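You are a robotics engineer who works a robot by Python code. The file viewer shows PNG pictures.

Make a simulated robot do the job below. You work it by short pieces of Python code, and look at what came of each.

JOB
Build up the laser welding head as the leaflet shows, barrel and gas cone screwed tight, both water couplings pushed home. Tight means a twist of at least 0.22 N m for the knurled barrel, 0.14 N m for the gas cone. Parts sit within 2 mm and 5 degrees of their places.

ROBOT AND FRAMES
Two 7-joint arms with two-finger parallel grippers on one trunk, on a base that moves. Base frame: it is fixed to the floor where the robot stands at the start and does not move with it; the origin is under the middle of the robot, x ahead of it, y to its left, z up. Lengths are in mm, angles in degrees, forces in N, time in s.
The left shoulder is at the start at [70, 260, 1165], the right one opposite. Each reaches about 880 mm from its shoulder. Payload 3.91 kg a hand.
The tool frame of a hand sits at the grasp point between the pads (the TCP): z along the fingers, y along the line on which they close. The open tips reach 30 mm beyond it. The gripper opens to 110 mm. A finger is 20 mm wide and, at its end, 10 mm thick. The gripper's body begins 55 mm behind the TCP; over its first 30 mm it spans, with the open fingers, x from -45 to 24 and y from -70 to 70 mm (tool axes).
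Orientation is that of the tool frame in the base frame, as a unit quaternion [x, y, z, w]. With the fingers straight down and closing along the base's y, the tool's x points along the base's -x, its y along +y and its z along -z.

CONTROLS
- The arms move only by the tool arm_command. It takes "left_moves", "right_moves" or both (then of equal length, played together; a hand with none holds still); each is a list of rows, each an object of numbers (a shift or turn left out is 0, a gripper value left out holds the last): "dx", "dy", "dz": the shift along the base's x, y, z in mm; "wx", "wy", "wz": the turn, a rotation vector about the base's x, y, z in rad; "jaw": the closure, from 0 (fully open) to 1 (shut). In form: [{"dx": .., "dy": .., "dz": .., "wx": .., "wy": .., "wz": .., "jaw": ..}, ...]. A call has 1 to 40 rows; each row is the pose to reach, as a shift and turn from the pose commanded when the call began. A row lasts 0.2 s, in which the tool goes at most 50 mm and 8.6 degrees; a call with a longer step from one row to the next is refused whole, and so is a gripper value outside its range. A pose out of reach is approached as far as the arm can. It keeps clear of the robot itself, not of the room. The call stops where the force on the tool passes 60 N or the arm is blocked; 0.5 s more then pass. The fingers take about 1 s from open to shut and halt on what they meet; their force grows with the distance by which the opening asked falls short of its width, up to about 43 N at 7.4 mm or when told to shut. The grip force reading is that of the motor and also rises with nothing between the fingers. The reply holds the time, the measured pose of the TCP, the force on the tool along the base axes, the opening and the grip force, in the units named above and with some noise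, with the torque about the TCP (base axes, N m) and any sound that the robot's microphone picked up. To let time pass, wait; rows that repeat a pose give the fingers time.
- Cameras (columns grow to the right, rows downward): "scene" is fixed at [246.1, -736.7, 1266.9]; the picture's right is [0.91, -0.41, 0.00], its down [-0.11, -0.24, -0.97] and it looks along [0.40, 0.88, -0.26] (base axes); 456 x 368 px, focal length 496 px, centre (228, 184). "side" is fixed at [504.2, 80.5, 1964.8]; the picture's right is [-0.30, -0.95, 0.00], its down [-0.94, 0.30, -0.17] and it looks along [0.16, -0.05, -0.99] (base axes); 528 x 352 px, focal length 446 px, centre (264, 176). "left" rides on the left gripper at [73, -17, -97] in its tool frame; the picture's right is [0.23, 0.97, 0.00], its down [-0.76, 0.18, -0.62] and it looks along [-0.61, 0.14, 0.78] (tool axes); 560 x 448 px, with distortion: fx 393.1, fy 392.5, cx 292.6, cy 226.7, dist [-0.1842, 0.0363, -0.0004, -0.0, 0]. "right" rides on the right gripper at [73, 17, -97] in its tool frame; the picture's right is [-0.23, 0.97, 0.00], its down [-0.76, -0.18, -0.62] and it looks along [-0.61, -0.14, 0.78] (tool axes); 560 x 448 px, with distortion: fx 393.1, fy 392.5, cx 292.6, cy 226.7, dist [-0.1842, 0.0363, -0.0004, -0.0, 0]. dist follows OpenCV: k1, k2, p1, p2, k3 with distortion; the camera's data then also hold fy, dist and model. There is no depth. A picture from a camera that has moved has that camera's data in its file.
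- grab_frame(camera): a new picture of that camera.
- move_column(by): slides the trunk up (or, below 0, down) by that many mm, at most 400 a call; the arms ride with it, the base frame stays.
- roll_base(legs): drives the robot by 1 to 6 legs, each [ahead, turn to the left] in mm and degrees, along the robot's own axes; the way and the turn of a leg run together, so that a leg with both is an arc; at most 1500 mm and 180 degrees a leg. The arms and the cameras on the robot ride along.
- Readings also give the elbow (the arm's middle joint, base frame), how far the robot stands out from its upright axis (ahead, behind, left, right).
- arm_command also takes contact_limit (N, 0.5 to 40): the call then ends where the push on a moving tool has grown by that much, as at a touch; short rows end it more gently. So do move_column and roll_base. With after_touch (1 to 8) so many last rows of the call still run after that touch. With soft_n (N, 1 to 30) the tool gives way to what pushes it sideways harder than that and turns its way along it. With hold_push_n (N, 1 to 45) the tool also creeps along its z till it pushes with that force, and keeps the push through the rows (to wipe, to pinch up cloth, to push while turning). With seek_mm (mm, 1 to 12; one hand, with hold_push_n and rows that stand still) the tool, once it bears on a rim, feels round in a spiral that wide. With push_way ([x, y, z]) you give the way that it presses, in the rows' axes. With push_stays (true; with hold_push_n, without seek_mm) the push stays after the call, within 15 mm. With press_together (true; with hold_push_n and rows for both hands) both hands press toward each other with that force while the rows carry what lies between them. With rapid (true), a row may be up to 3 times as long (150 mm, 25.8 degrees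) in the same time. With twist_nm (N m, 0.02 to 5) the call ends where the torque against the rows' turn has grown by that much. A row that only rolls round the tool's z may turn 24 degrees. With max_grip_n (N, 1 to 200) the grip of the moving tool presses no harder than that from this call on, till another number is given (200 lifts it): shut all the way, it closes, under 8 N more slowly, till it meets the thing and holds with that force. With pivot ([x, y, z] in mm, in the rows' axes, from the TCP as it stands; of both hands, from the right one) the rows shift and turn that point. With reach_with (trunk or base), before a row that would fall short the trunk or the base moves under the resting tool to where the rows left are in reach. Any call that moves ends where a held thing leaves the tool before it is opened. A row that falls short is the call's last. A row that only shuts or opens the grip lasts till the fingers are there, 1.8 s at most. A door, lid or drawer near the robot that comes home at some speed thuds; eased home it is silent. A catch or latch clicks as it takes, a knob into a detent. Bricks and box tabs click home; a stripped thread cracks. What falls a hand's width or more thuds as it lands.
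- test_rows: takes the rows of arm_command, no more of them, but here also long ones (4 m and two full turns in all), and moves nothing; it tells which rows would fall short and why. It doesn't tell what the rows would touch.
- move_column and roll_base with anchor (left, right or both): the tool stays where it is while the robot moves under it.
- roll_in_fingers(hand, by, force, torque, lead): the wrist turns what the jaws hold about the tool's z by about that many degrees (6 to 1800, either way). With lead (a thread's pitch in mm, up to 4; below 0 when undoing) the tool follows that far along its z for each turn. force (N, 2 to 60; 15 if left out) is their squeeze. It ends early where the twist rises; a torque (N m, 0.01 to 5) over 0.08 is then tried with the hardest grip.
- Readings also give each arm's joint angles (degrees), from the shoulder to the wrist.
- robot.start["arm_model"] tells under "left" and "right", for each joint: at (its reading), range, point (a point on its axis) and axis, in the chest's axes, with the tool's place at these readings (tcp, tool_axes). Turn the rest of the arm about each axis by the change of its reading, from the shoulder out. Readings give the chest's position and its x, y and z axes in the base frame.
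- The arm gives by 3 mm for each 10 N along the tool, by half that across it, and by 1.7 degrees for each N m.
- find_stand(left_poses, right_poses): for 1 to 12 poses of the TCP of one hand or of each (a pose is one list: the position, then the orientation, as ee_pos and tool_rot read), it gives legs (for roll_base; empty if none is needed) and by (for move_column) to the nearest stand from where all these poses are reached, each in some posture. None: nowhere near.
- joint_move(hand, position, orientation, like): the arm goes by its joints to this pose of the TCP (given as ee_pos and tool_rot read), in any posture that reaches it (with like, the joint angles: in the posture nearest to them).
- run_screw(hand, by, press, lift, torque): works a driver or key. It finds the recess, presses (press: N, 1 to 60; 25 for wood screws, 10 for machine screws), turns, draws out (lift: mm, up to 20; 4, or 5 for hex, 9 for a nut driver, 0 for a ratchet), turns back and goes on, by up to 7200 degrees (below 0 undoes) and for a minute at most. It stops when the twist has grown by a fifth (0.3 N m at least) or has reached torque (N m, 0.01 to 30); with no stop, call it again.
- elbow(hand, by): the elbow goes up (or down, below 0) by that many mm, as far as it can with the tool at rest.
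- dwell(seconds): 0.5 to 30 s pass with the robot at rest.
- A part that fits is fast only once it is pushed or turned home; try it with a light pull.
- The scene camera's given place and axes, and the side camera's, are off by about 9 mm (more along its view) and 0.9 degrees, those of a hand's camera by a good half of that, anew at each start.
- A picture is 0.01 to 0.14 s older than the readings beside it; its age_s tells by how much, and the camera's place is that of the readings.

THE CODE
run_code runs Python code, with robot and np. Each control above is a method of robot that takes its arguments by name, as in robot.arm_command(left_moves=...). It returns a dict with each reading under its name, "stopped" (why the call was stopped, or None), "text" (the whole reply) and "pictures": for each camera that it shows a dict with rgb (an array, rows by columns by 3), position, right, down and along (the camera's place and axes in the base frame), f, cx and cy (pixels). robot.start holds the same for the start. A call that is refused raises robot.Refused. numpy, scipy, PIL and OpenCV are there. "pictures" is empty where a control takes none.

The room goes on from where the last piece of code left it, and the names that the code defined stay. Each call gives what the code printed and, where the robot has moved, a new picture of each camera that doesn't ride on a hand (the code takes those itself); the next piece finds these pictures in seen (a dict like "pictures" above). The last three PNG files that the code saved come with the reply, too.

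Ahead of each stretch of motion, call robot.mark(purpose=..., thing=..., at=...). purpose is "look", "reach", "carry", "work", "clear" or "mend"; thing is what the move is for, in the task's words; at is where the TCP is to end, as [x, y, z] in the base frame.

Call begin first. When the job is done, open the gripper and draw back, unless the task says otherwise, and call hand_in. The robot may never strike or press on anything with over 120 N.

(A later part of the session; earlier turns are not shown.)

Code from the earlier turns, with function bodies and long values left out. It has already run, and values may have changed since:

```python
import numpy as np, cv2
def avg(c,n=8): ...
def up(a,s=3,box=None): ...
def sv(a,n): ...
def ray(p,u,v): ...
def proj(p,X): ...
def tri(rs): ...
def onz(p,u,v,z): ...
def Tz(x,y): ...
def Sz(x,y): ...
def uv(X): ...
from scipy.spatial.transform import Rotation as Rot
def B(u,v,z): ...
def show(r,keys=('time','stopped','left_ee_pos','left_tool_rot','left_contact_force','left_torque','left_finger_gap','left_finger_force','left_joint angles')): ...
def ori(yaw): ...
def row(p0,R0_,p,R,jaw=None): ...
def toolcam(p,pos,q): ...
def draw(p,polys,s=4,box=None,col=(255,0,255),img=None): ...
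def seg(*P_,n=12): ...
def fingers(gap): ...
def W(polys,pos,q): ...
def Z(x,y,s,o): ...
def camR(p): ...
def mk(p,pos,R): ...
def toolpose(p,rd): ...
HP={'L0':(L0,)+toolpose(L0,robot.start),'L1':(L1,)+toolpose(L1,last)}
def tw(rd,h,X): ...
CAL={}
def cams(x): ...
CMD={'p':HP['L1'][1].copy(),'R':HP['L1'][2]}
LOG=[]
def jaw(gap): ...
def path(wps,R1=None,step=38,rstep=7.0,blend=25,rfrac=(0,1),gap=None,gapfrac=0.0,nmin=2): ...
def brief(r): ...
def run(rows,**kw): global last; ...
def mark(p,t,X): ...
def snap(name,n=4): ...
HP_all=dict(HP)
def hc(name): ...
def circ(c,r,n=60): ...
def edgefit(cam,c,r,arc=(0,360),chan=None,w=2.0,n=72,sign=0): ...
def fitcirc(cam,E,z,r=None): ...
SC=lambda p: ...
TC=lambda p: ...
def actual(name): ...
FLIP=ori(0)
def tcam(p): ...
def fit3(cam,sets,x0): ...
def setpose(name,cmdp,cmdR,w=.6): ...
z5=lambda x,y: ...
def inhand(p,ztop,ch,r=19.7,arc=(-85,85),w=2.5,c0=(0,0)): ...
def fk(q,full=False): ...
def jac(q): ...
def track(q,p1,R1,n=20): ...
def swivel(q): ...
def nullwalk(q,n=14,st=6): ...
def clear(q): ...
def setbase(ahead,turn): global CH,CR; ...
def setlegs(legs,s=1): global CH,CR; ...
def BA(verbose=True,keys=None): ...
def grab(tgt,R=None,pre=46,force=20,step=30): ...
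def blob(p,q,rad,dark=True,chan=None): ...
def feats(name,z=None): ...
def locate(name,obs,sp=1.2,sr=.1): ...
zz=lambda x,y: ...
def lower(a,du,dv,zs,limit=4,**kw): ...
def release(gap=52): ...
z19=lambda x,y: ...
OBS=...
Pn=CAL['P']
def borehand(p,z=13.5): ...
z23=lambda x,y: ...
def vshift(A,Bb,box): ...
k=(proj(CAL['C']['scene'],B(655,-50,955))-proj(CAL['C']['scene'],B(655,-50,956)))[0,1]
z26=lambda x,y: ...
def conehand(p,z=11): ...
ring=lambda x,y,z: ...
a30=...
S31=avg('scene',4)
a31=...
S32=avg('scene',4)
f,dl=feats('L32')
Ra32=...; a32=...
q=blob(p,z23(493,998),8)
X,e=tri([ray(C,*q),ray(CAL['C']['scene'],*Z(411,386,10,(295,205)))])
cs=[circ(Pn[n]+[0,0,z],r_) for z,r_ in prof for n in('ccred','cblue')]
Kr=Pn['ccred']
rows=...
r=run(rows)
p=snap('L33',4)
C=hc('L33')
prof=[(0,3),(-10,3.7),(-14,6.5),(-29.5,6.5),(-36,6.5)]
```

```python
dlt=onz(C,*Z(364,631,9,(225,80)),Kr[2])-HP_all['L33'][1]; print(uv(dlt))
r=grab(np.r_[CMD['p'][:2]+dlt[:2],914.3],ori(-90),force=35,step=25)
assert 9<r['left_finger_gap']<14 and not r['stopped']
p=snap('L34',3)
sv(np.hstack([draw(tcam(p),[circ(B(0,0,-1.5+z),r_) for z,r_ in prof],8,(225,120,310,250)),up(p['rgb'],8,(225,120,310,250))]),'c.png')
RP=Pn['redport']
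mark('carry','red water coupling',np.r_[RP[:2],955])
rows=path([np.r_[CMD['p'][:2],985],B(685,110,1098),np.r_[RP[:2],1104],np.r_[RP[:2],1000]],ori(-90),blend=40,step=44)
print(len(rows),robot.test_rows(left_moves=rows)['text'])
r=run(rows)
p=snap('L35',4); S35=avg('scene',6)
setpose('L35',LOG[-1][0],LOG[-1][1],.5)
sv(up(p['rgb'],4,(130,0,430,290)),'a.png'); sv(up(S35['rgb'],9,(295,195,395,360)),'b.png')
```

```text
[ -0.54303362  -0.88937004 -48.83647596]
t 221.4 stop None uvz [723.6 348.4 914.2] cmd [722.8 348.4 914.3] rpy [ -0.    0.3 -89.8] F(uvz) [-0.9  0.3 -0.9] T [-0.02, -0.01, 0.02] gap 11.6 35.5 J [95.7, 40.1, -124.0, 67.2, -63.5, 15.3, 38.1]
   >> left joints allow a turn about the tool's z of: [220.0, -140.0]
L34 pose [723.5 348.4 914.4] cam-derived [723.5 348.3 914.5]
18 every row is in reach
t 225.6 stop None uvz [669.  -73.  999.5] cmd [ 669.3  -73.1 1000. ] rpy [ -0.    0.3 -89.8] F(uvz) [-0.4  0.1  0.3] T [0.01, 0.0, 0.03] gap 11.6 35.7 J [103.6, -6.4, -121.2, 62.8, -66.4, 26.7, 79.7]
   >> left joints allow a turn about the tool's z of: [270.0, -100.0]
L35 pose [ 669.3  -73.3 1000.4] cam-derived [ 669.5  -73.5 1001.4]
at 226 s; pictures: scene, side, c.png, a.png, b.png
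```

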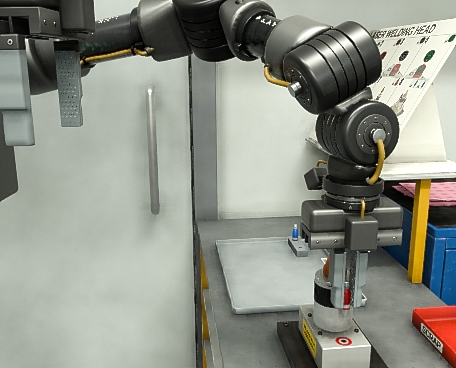

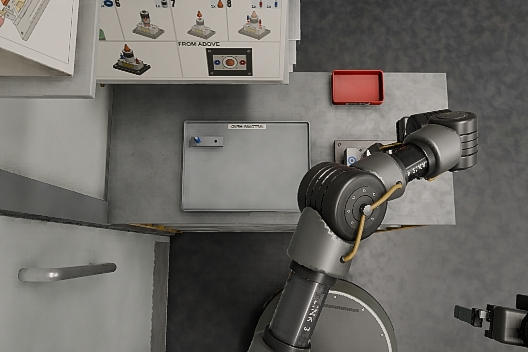

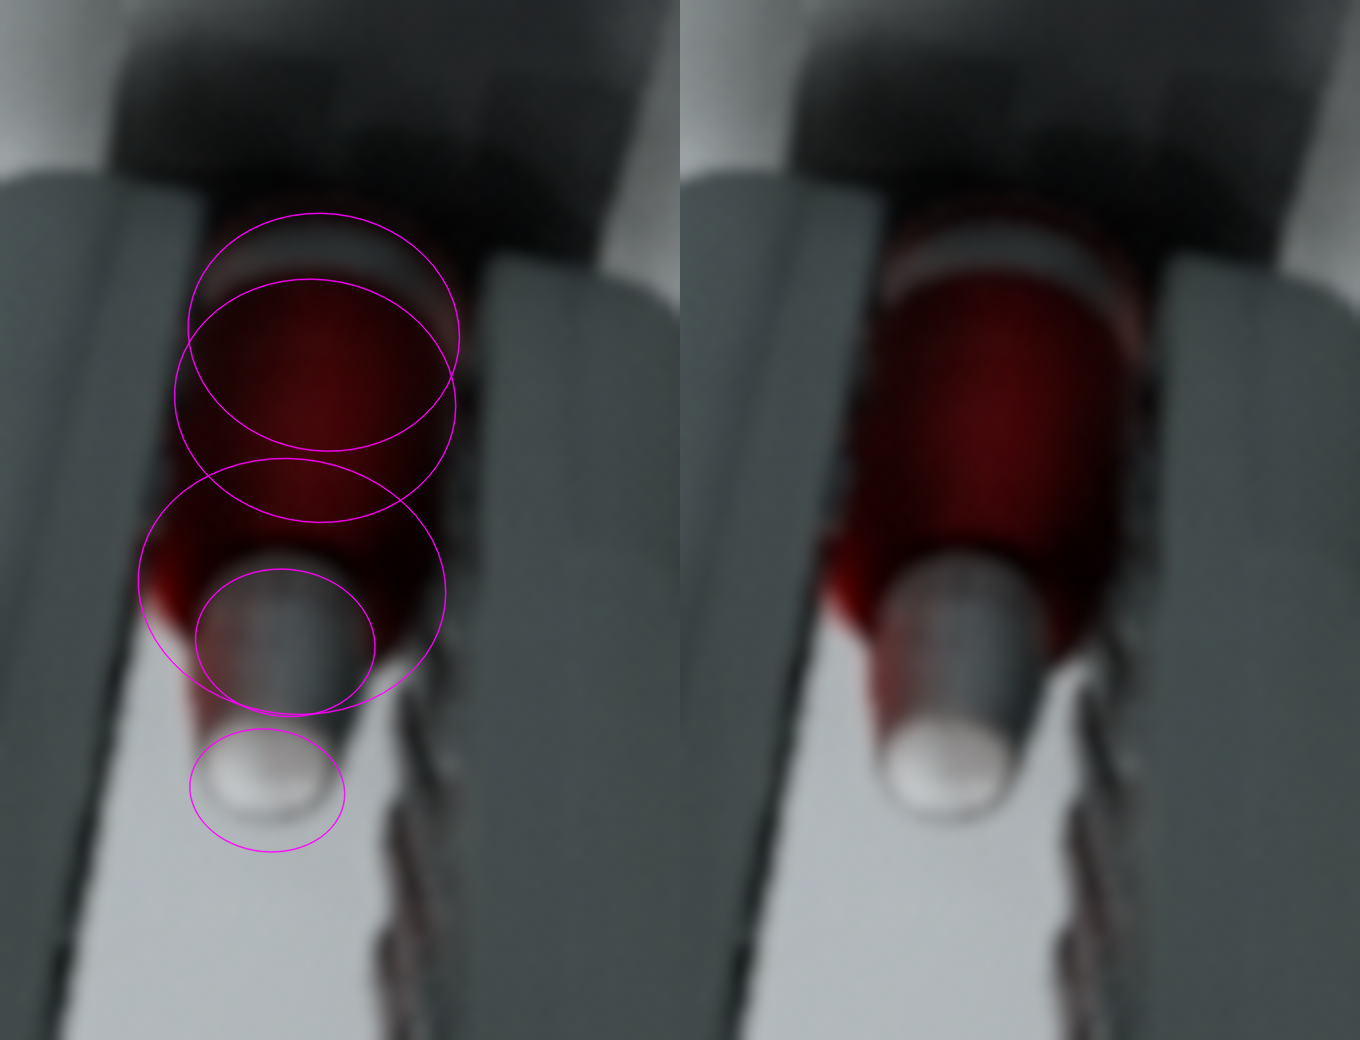

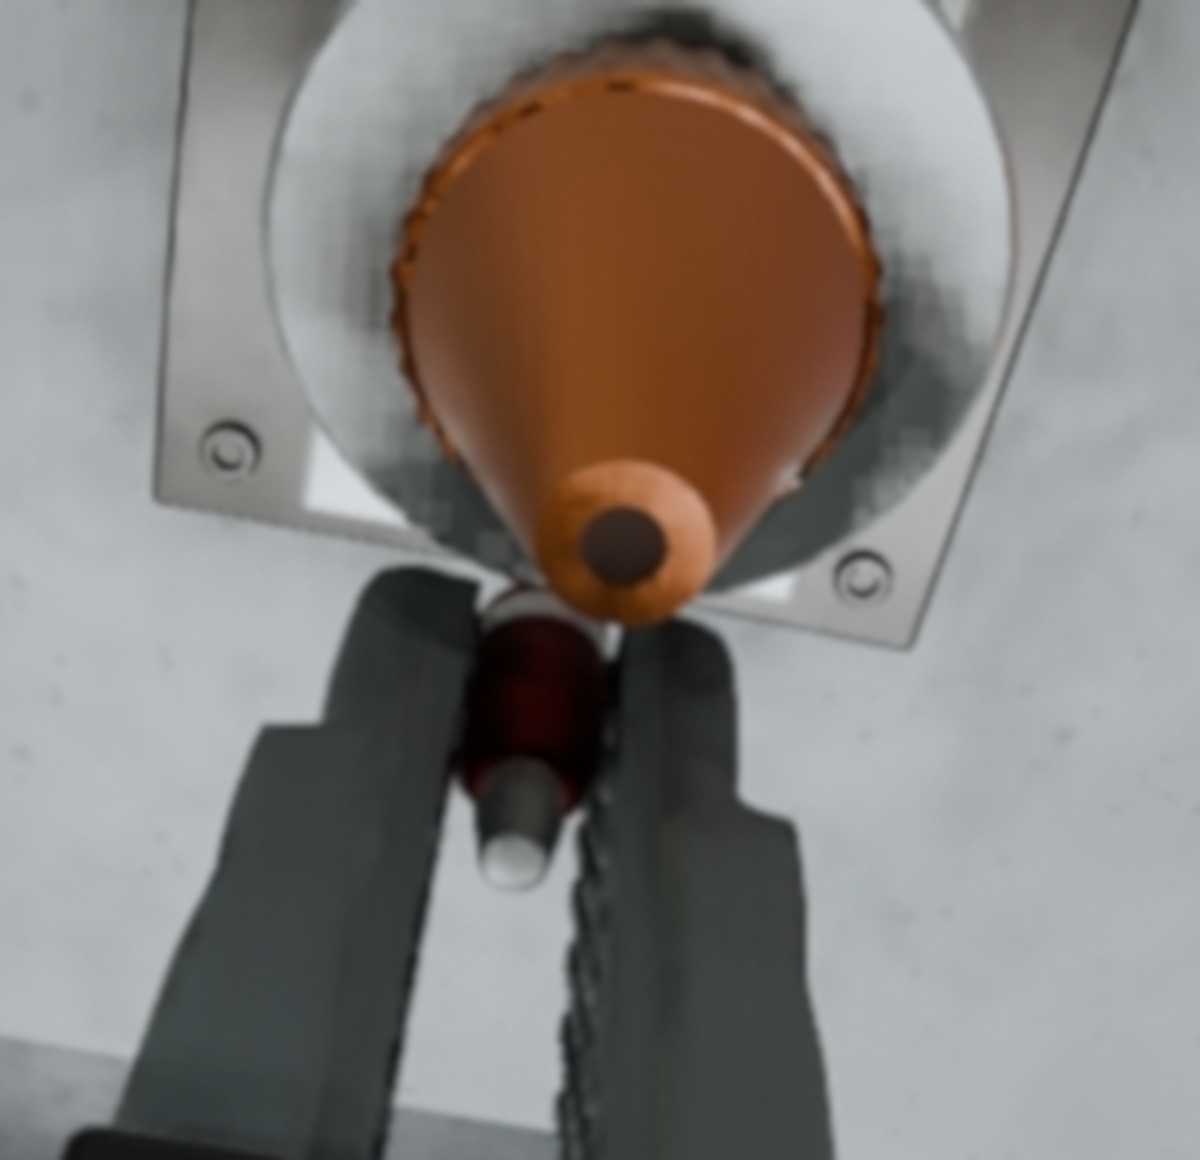

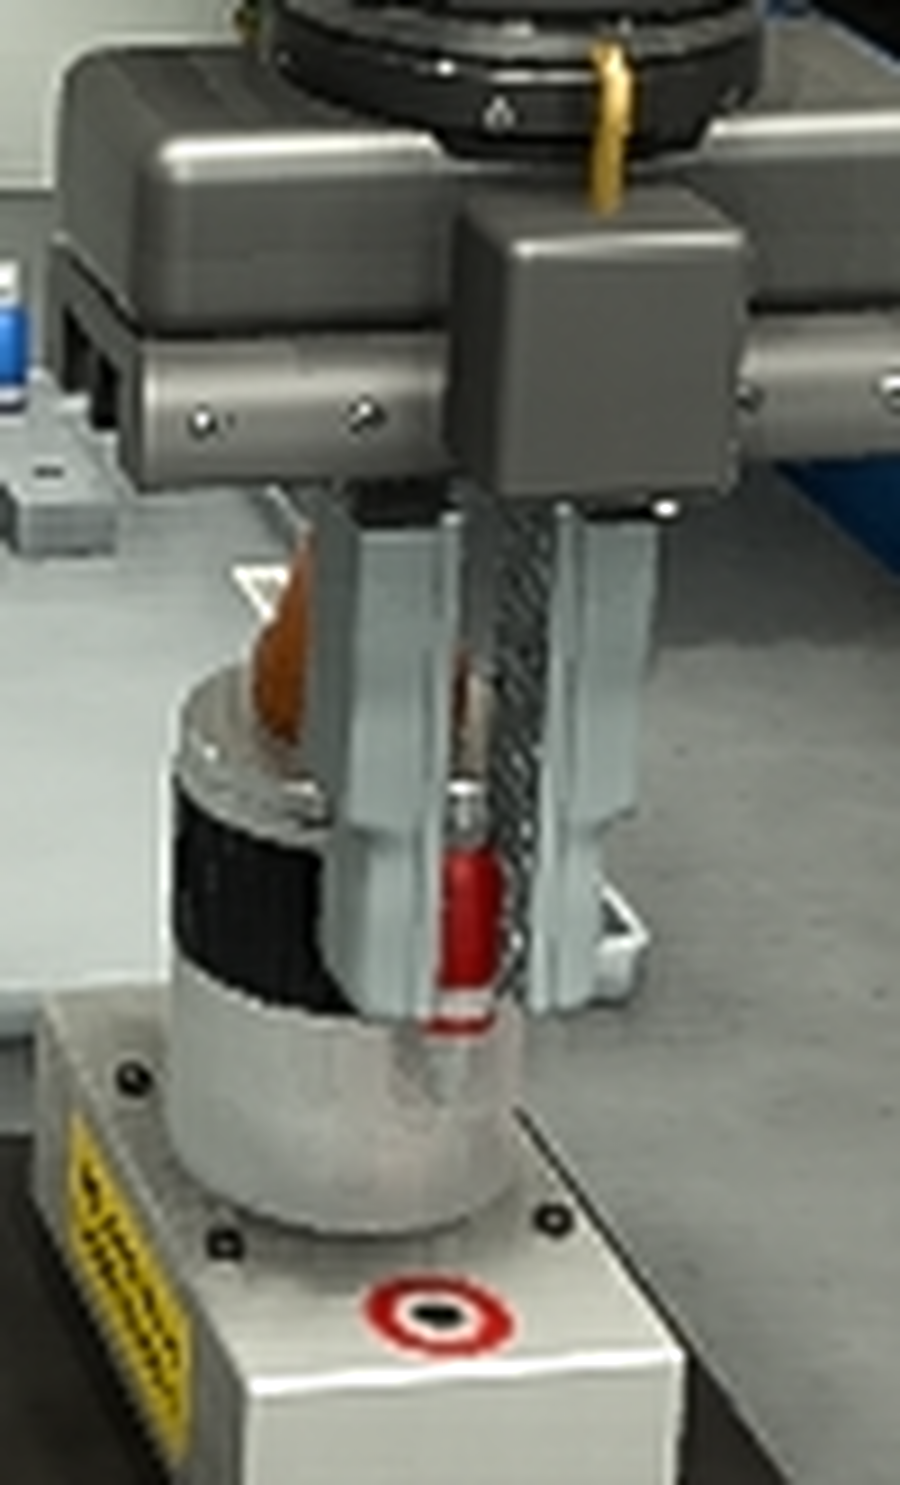

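```python
def port(name,k,ch):
    C=hc(name); c=Pn[k]
    for w in(2.5,1.2):
        E=edgefit(C,c,10.15,(0,360),ch,w); c,rr,sd=fitcirc(C,E,Pn[k][2])
    return proj(C,c)[0]
add={'L23':[('blueport',None,.2),('redport',None,.25),('sA',z23(747,152),.4),('sB',z23(413,152),.4),('ps2',z23(954,509),.7)],
'L25':[('redport',None,.25),('sB',zz(530,85),.4),('sA',zz(866,369),.4),('ps4',zz(1177,343),1.)],
'L26':[('blueport',None,.25),('sA',z26(275,344),.4),('sD',z26(575,172),.4),('sC',z26(728,450),.5),('ps4',z26(67,114),.7),('ps3',z26(910,489),.7)],
'L30':[('blueport',None,.2),('redport',None,.25),('sA',z23(763,209),.4),('sB',z23(379,211),.4),('ps1',z23(106,4),1)],
'L31':[('redport',None,.25),('sB',z23(647,144),.4),('sA',z23(823,459),.4),('sC',z23(314,341),.4),('ps3',z23(67,97),.7),('ps4',z23(1041,523),.8)],
'L32':[('blueport',None,.25),('sD',z23(525,153),.4),('sC',z23(832,377),.4),('redport',z23(833,598),.6),('ps3',z23(1121,353),.7),('ps4',z23(48,333),.8),('ctop',z23(493,998),.4),('bodycorner2',z23(1043,483),1)],
'L35':[('ctop',z23(623,546),.4),('ps1',z23(231,450),.6),('ps3',z23(863,578),.6),('bodycorner',z23(303,511),1),('bodycorner2',z23(793,601),1)]}
CAL['P']['ps3']=B(716,-98,878); CAL['P']['ps4']=B(622,40,878); CAL['P']['ctop']=B(669,-28,1032)
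for n,l in add.items():
    for k_,q_,s_ in l:
        if q_ is None: q_=port(n,k_,(1,0,-1) if k_=='blueport' else (-1,1,0))
        OBS.append((n,k_,q_,s_))
    HP[n]=HP_all[n]
OBS+=[('scene','ctop',Z(411,386,10,(295,205)),.5),('side','ps3',Tz(1118,174),.4),('side','ps4',Tz(851,361),.4)]
BA(keys=('blueport','redport','sA','sB','sC','sD','ctop','ps1','ps2','ps3','ps4','cblue')); Pn=CAL['P']
a,Ra=actual('L35'); print('L35',uv(a).round(2),(Ra*ori(-90).inv()).as_rotvec(degrees=True).round(2))
Ct=tcam(p); print([uv(onz(Ct,*z23(513,864),z)).round(2) for z in(-1,-2,-3)])
ring=lambda x,y,z: a+(Ra*FLIP.inv()).apply(B(x,y,z))
prof2=prof+[(-36,3),(-48,3)]
cs=[circ(ring(-.3,0,-2.2+z),r_) for z,r_ in prof2]
sv(np.hstack([draw(hc('L35'),cs,9,(225,125,305,235)),up(p['rgb'],9,(225,125,305,235))]),'a.png')
sv(np.hstack([draw(SC(S35),cs+[circ(Pn['redport'],10.15),circ(Pn['redport'],3.2)],16,(325,275,365,350)),up(S35['rgb'],16,(325,275,365,350))]),'b.png')
```

```text
hand [ 1.35 11.85  1.77  0.04 -0.51  0.28] [0.37 0.34 0.39 0.12 0.11 0.08]
blueport [668.9  16.3 917. ] [0.3 0.3 0.5]
cblue [723.2 393.  913.1] [0.8 0.6 1. ]
ctop [ 669.   -28.2 1031.9] [0.4 0.4 0.6]
ps1 [621.9 -96.  880.4] [0.4 0.8 1.8]
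ps2 [716.5  39.3 879.6] [1.  0.4 1.8]
ps3 [717.3 -96.2 879.6] [0.4 0.5 1.1]
ps4 [621.5  38.8 880.2] [0.4 0.4 1. ]
redport [669.4 -73.3 916.6] [0.3 0.3 0.6]
sA [644.2  -4.6 918. ] [0.3 0.3 0.5]
sB [644.4 -52.3 917.6] [0.3 0.3 0.6]
sC [694.1 -52.3 917.6] [0.3 0.3 0.6]
sD [693.9  -4.4 918.2] [0.3 0.3 0.7]
res tool [-10.  55.  30.] [0.1 2.6]
L35 [669.1  -72.89 999.88] [0.12 0.08 0.09]
[array([-1.42, -0.22, -1.  ]), array([-0.67, -0.17, -2.  ]), array([ 0.09, -0.12, -3.  ])]
at 226 s; pictures: a.png, b.png
```

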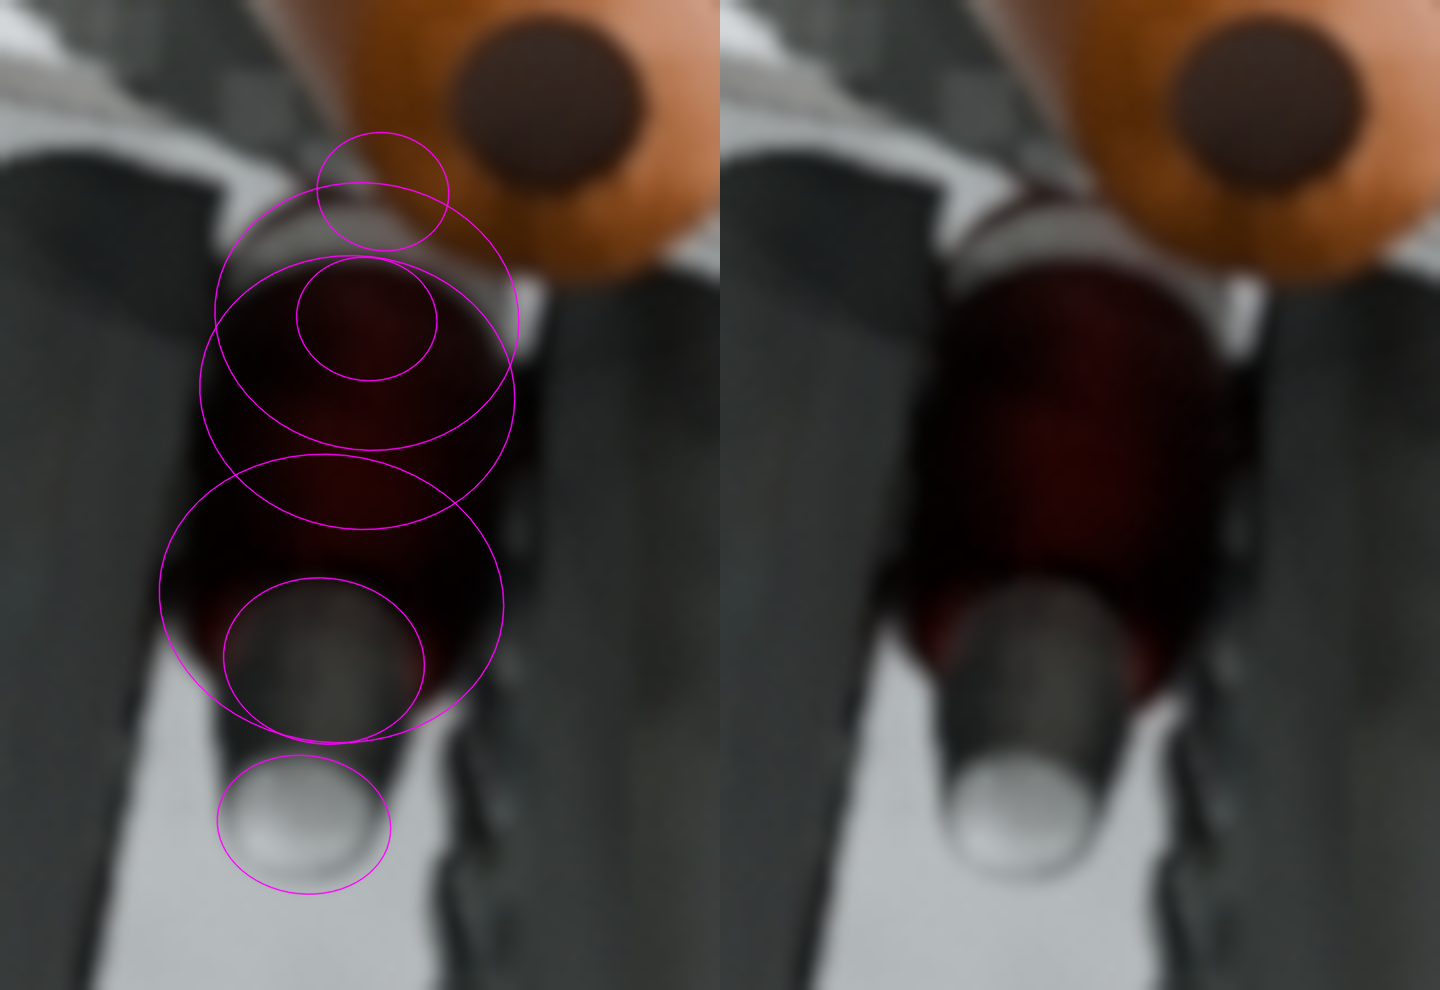

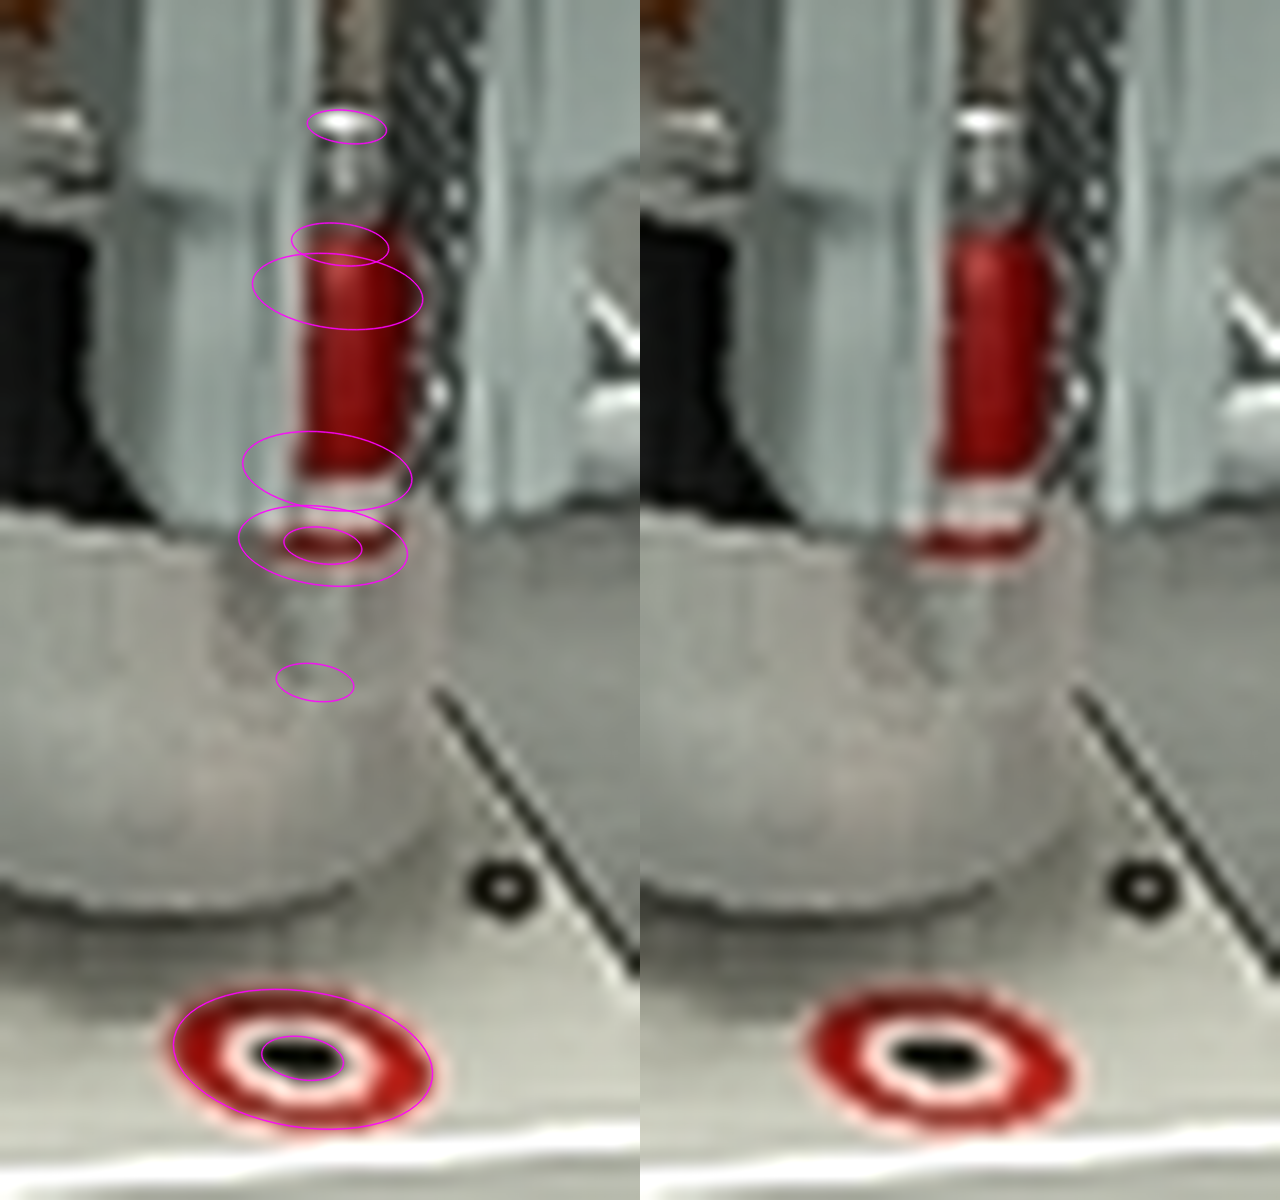

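```python
zs=[-5,-10,-15,-20,-25,-29,-31.5,-33.5,-35.5,-37.5,-39.5,-41.5,-43,-44.5,-46,-47.5]
r=lower(a,0.35,-0.85,zs,limit=5)
p=snap('L36',3); S36=avg('scene',4)
sv(up(p['rgb'],3,(100,0,480,330)),'a.png'); sv(up(S36['rgb'],9,(295,215,395,368)),'b.png')
```

```text
t 228.8 stop stopped in row 13 (left hand): the force on the tool changed by as much as was asked; the commanded pose now lies on the row's line, as far along as the tool got uvz [669.9 -75.1 961.3] cmd [669.9 -75.1 961.3] rpy [ -0.3   0.1 -89.6] F(uvz) [ 0.7 -1.9 -3. ] T [-0.06, 0.04, -0.03] gap 11.6 35.3 J [99.3, -6.9, -122.2, 60.7, -64.5, 24.1, 79.1]
   >> left joints allow a turn about the tool's z of: [270.0, -100.0]
   >> stopped in row 13 (left hand): the force on the tool changed by as much as was asked; the commanded pose now lies on the row's line, as far along as the tool got
L36 pose [669.4 -74.9 960.6] cam-derived [668.9 -74.7 959.9]
at 229 s; pictures: scene, side, a.png, b.png
```

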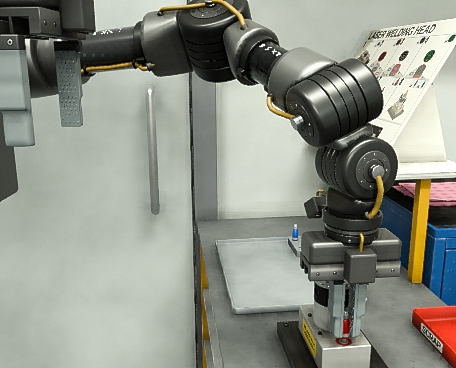

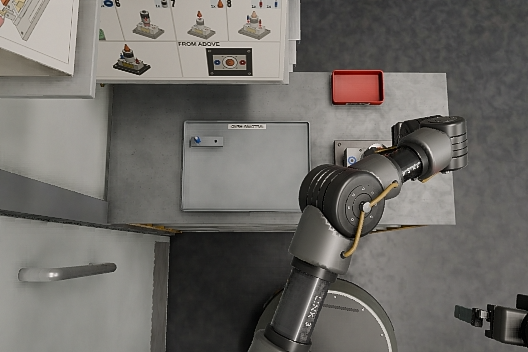

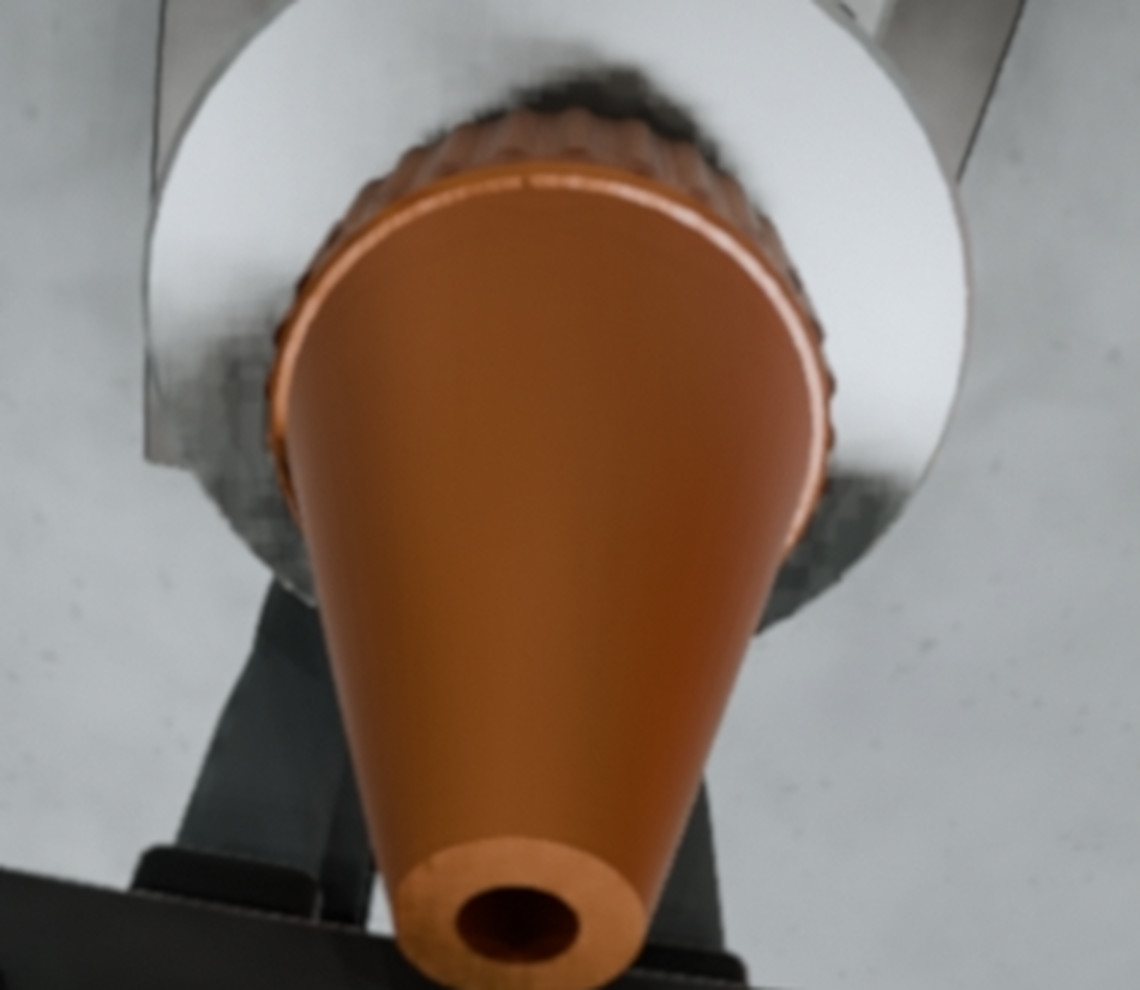

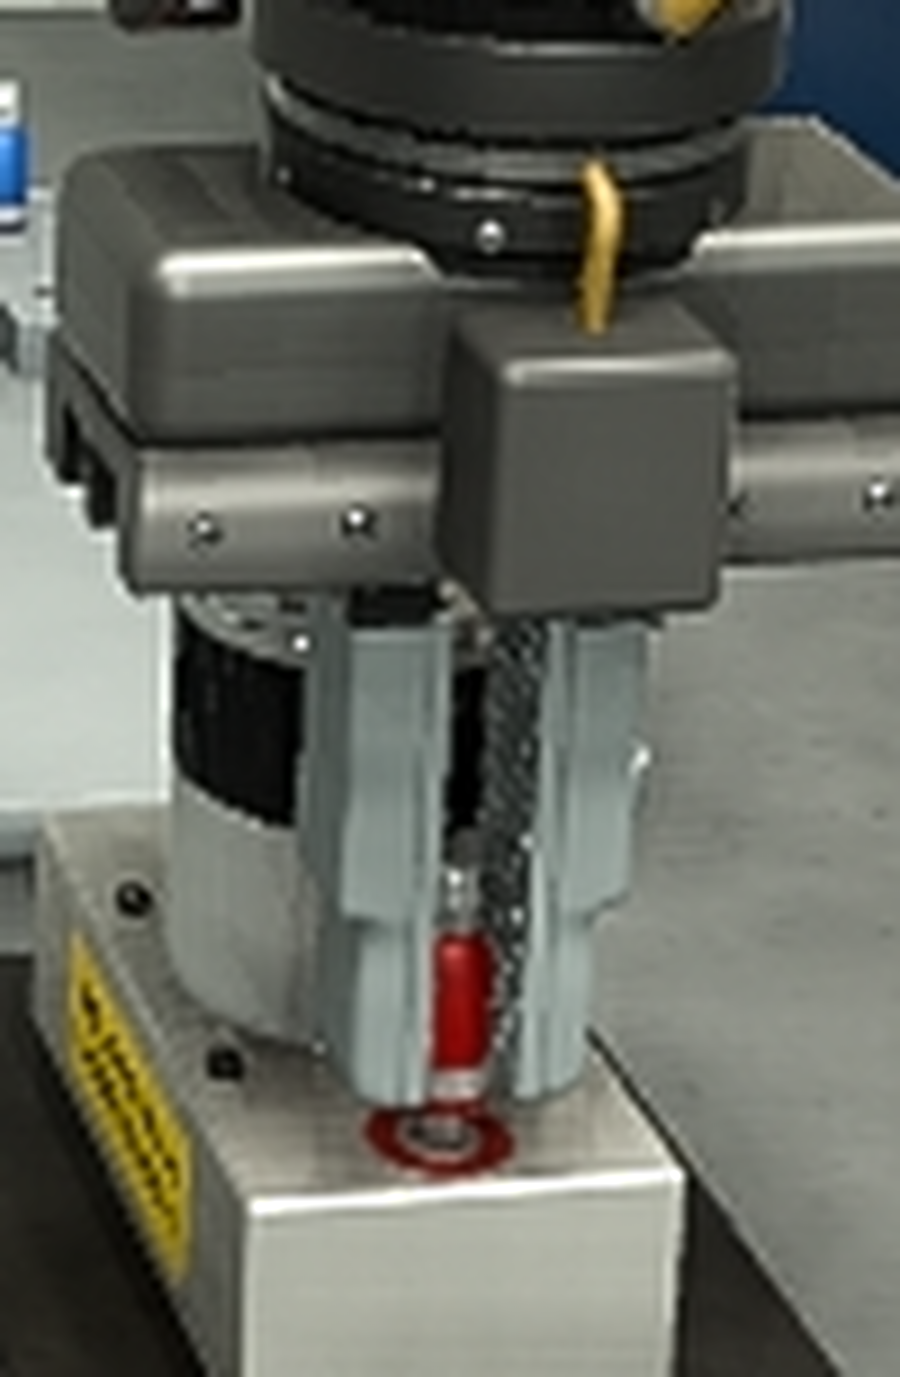

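```python
setpose('L36',LOG[-1][0],LOG[-1][1],.5)
z36=lambda x,y:Z(x,y,3,(100,0))
C=hc('L36'); E=edgefit(C,B(669,-28.2,987.7),26,(-30,30),(-1,-1,-1),2); 
X=onz(C,*z36(518,923),Pn['ctop'][2]); print('cone tip seen at',uv(X).round(2),'pose',uv(HP_all['L36'][1]).round(2))
E=edgefit(C,np.r_[X[:2],Pn['ctop'][2]],2,(0,360),(1,1,1),.7); print(fitcirc(C,E,Pn['ctop'][2]))
C5=hc('L35'); E=edgefit(C5,Pn['ctop'],2,(0,360),(1,0,0),.7); print(fitcirc(C5,E,Pn['ctop'][2]))
a=CMD['p'].copy()
sv(np.hstack([draw(SC(S36),[circ(B(669.3,-73.3,z),r_) for z,r_ in((916.7,3.2),(916.7,10.15),(923,6.5),(959,3))],18,(325,305,365,352)),up(S36['rgb'],18,(325,305,365,352))]),'b.png')
```

```text
cone tip seen at [ 668.68  -28.81 1031.95] pose [669.42 -74.31 960.95]
(array([ 629.25828246, -228.04734974, 1031.94589268]), np.float64(1.9564546928982303), np.float64(0.017521989963257552))
(array([ 629.78180047, -227.45881818, 1031.94589268]), np.float64(1.9040058783275577), np.float64(0.02437833388194259))
at 229 s; pictures: b.png
```

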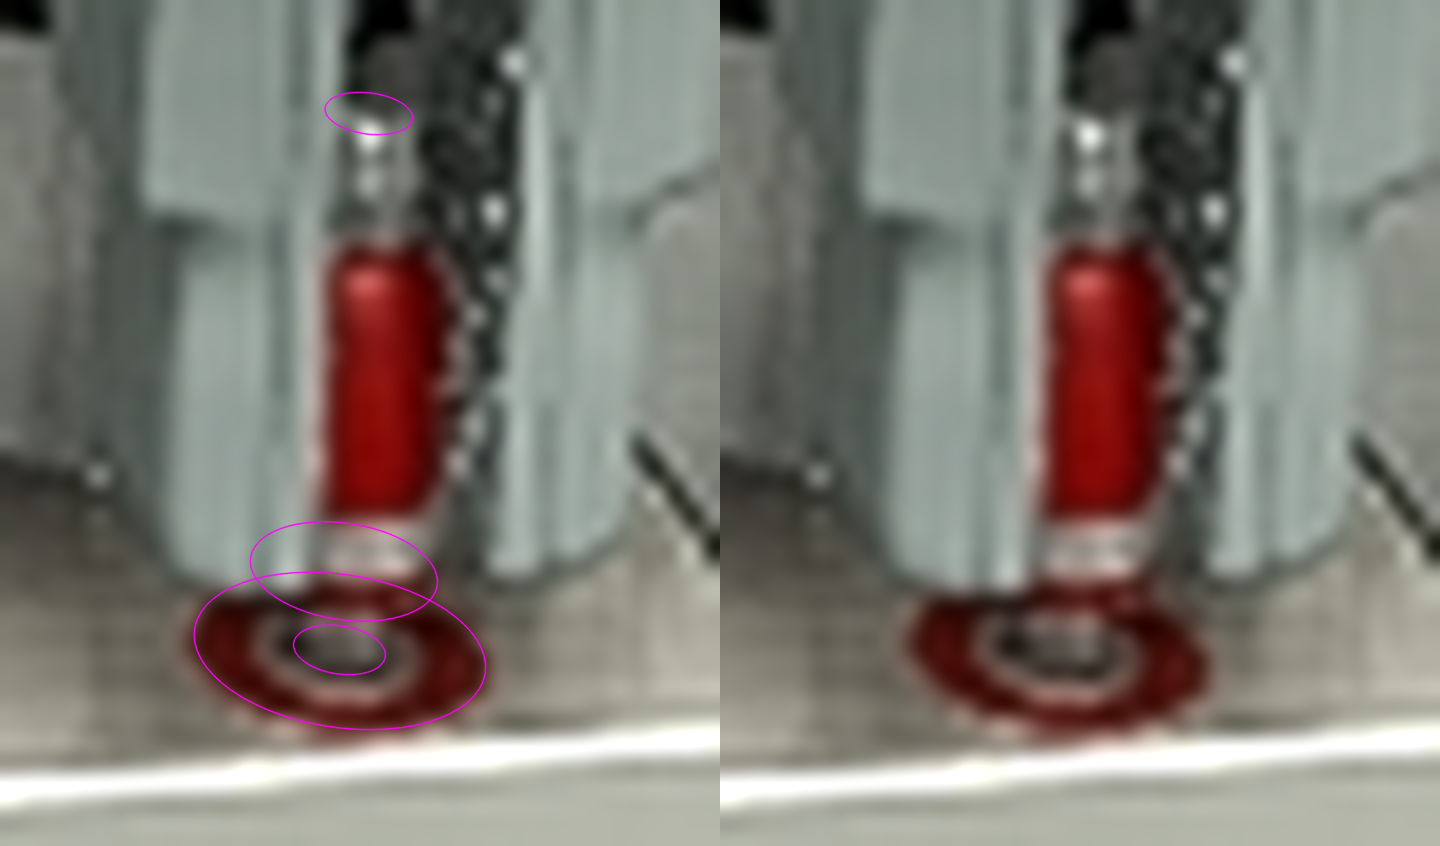

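```python
mark('work','red water coupling',B(669.4,-73.7,954.3))
r=lower(a,0.0,-0.1,np.arange(-1.5,-16.6,-1.5),limit=28)
print(r['text'])
p=snap('L37',3); S37=avg('scene',4)
sv(np.hstack([draw(SC(S37),[circ(B(669.3,-73.3,z),r_) for z,r_ in((916.7,10.15),(916.7,6.5),(952.7,3))],18,(325,305,365,352)),up(S37['rgb'],18,(325,305,365,352))]),'b.png')
sv(up(p['rgb'],3,(100,0,480,380)),'a.png')
```

```text
t 231.2 stop None uvz [668.9 -74.6 953.7] cmd [669.4 -73.8 944.8] rpy [  0.1  -0.1 -89.7] F(uvz) [-1.  -2.9 16.1] T [0.01, 0.08, 0.04] gap 11.6 35.4 J [98.2, -7.2, -122.5, 59.6, -64.1, 23.6, 78.7]
   >> left joints allow a turn about the tool's z of: [270.0, -100.0]
   >> heard: snap
time: 231.2
left_ee_pos: [615.8, -271.7, 953.7]
left_tool_rot: [0.805, 0.594, 0.0, 0.001]
left_contact_force: [-1.8, -2.5, 16.1]
left_torque: [0.01, 0.08, 0.04]
left_finger_gap: 11.6
left_finger_force: 35.4
left_joint angles: [98.2, -7.2, -122.5, 59.6, -64.1, 23.6, 78.7]
left_elbow: [538.0, -57.4, 1292.7]
right_ee_pos: [285.5, -253.0, 1233.7]
right_tool_rot: [0.223, 0.975, -0.001, 0.001]
right_contact_force: [0.2, -0.4, -0.2]
right_torque: [-0.01, 0.02, 0.02]
right_finger_gap: 109.9
right_finger_force: 0.1
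right_joint angles: [124.5, 16.7, -68.8, 136.2, -83.7, 44.4, -141.5]
right_elbow: [246.4, -496.6, 1476.2]
left joints allow a turn about the tool's z of: [270.0, -100.0]
trunk travel left (down, up): [-767.0, 173.0]
robot x, y, heading: [62.3, -30.9, -26.1]
stands out: [663.0, 284.0, 323.0, 421.0]
chest position: [59.0, -28.2, 1257.3]
chest axes: [[0.8993, -0.4374, 0.0018], [0.4374, 0.8993, 0.0004], [-0.0018, 0.0004, 1.0]]
heard: snap
L37 pose [669.  -74.5 954. ] cam-derived [669.2 -74.3 954.3]
at 231 s; pictures: scene, side, b.png, a.png
```

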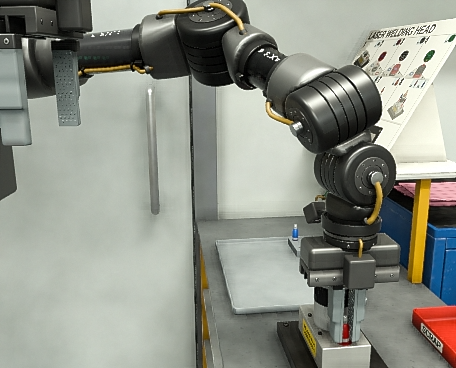

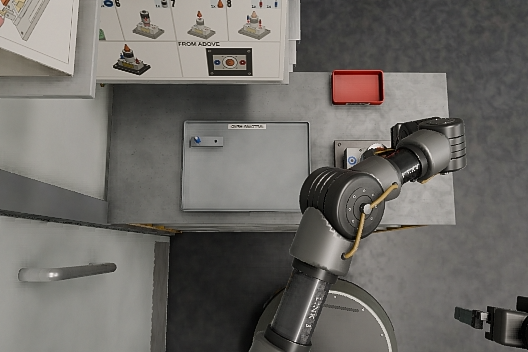

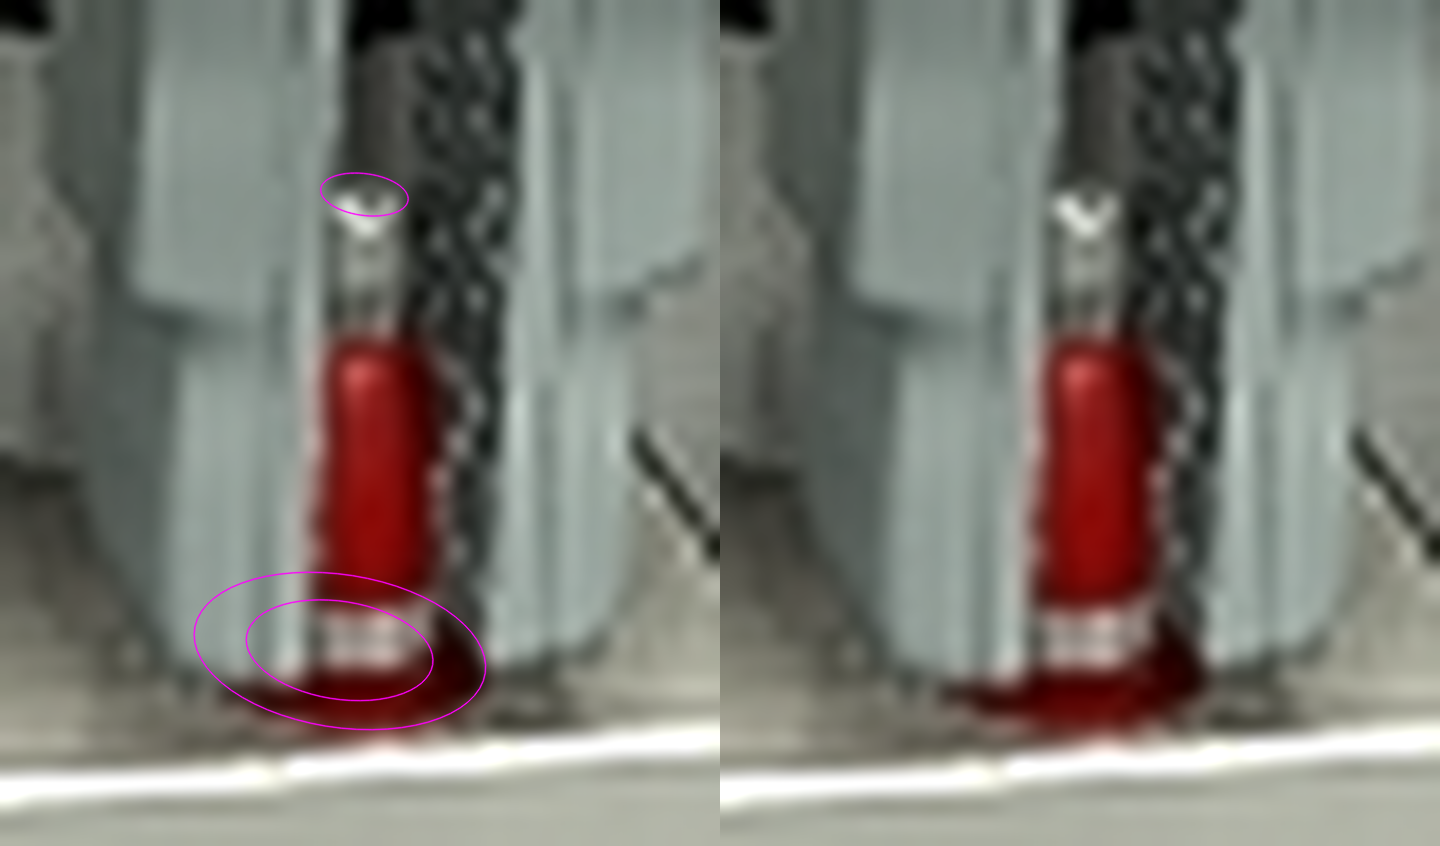

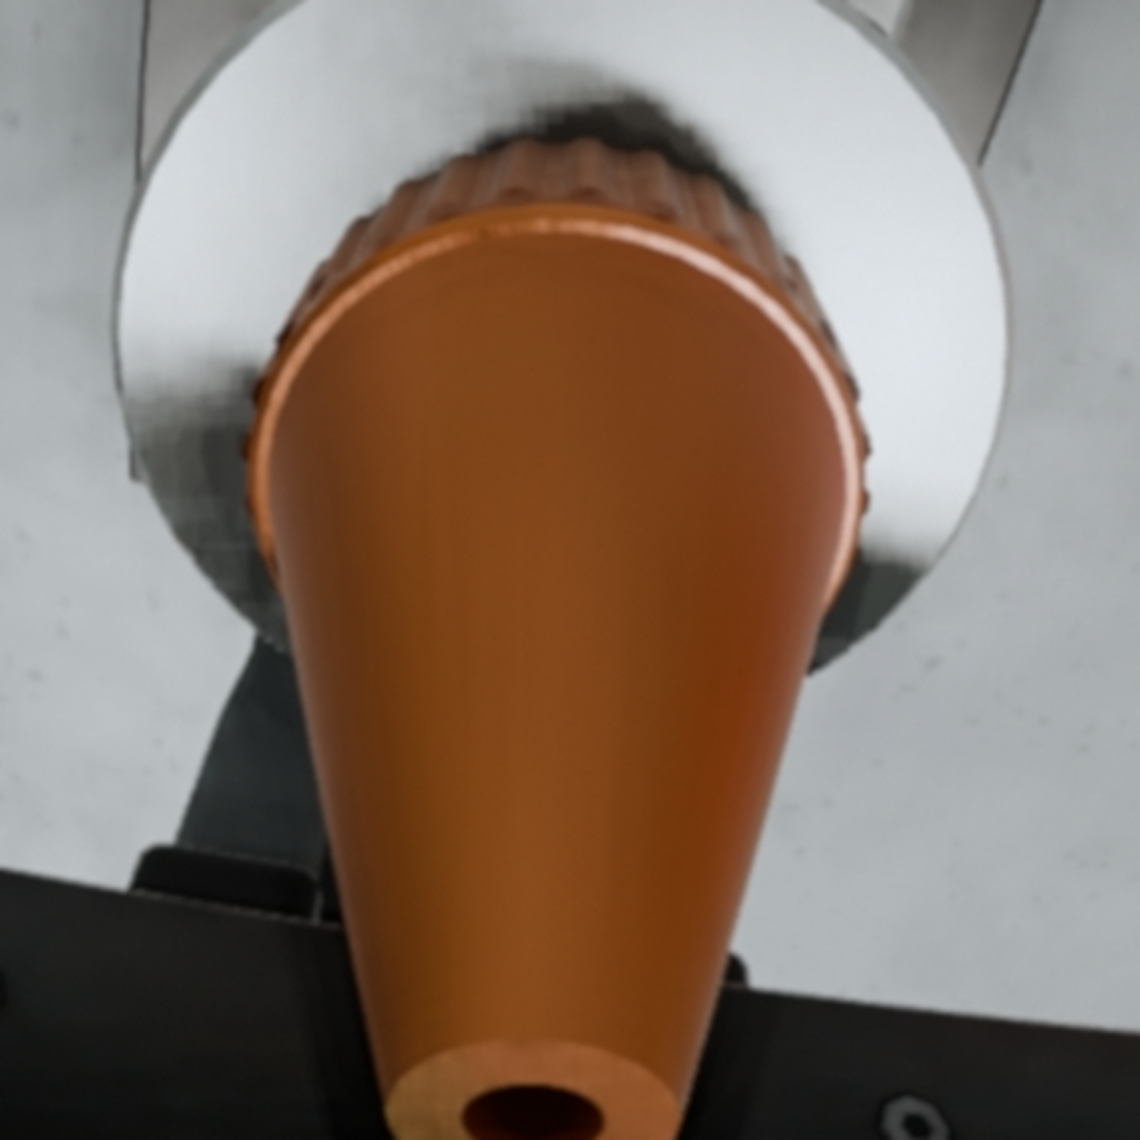

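```python
mark('work','red water coupling',B(669.4,-73.7,954.5))
r=run([dict(dz=6.),dict(dz=11.),dict(dz=13.),dict(dz=13.)])
S38=avg('scene',3)
print(vshift(S37,S38,(343,322,350,343)))
sv(np.hstack([up(S37['rgb'],18,(325,305,365,352)),up(S38['rgb'],18,(325,305,365,352))]),'b.png')
```

```text
t 232.1 stop None uvz [669.  -74.5 953.8] cmd [669.4 -73.8 957.8] rpy [ -0.   -0.2 -89.8] F(uvz) [ -0.4  -3.4 -10.4] T [-0.08, 0.06, 0.0] gap 11.6 35.6 J [98.5, -6.6, -121.8, 61.1, -64.3, 22.8, 79.2]
   >> left joints allow a turn about the tool's z of: [270.0, -100.0]
(np.float64(-0.9852589382028466), np.float64(-0.03999999999999826))
at 232 s; pictures: scene, side, b.png
```

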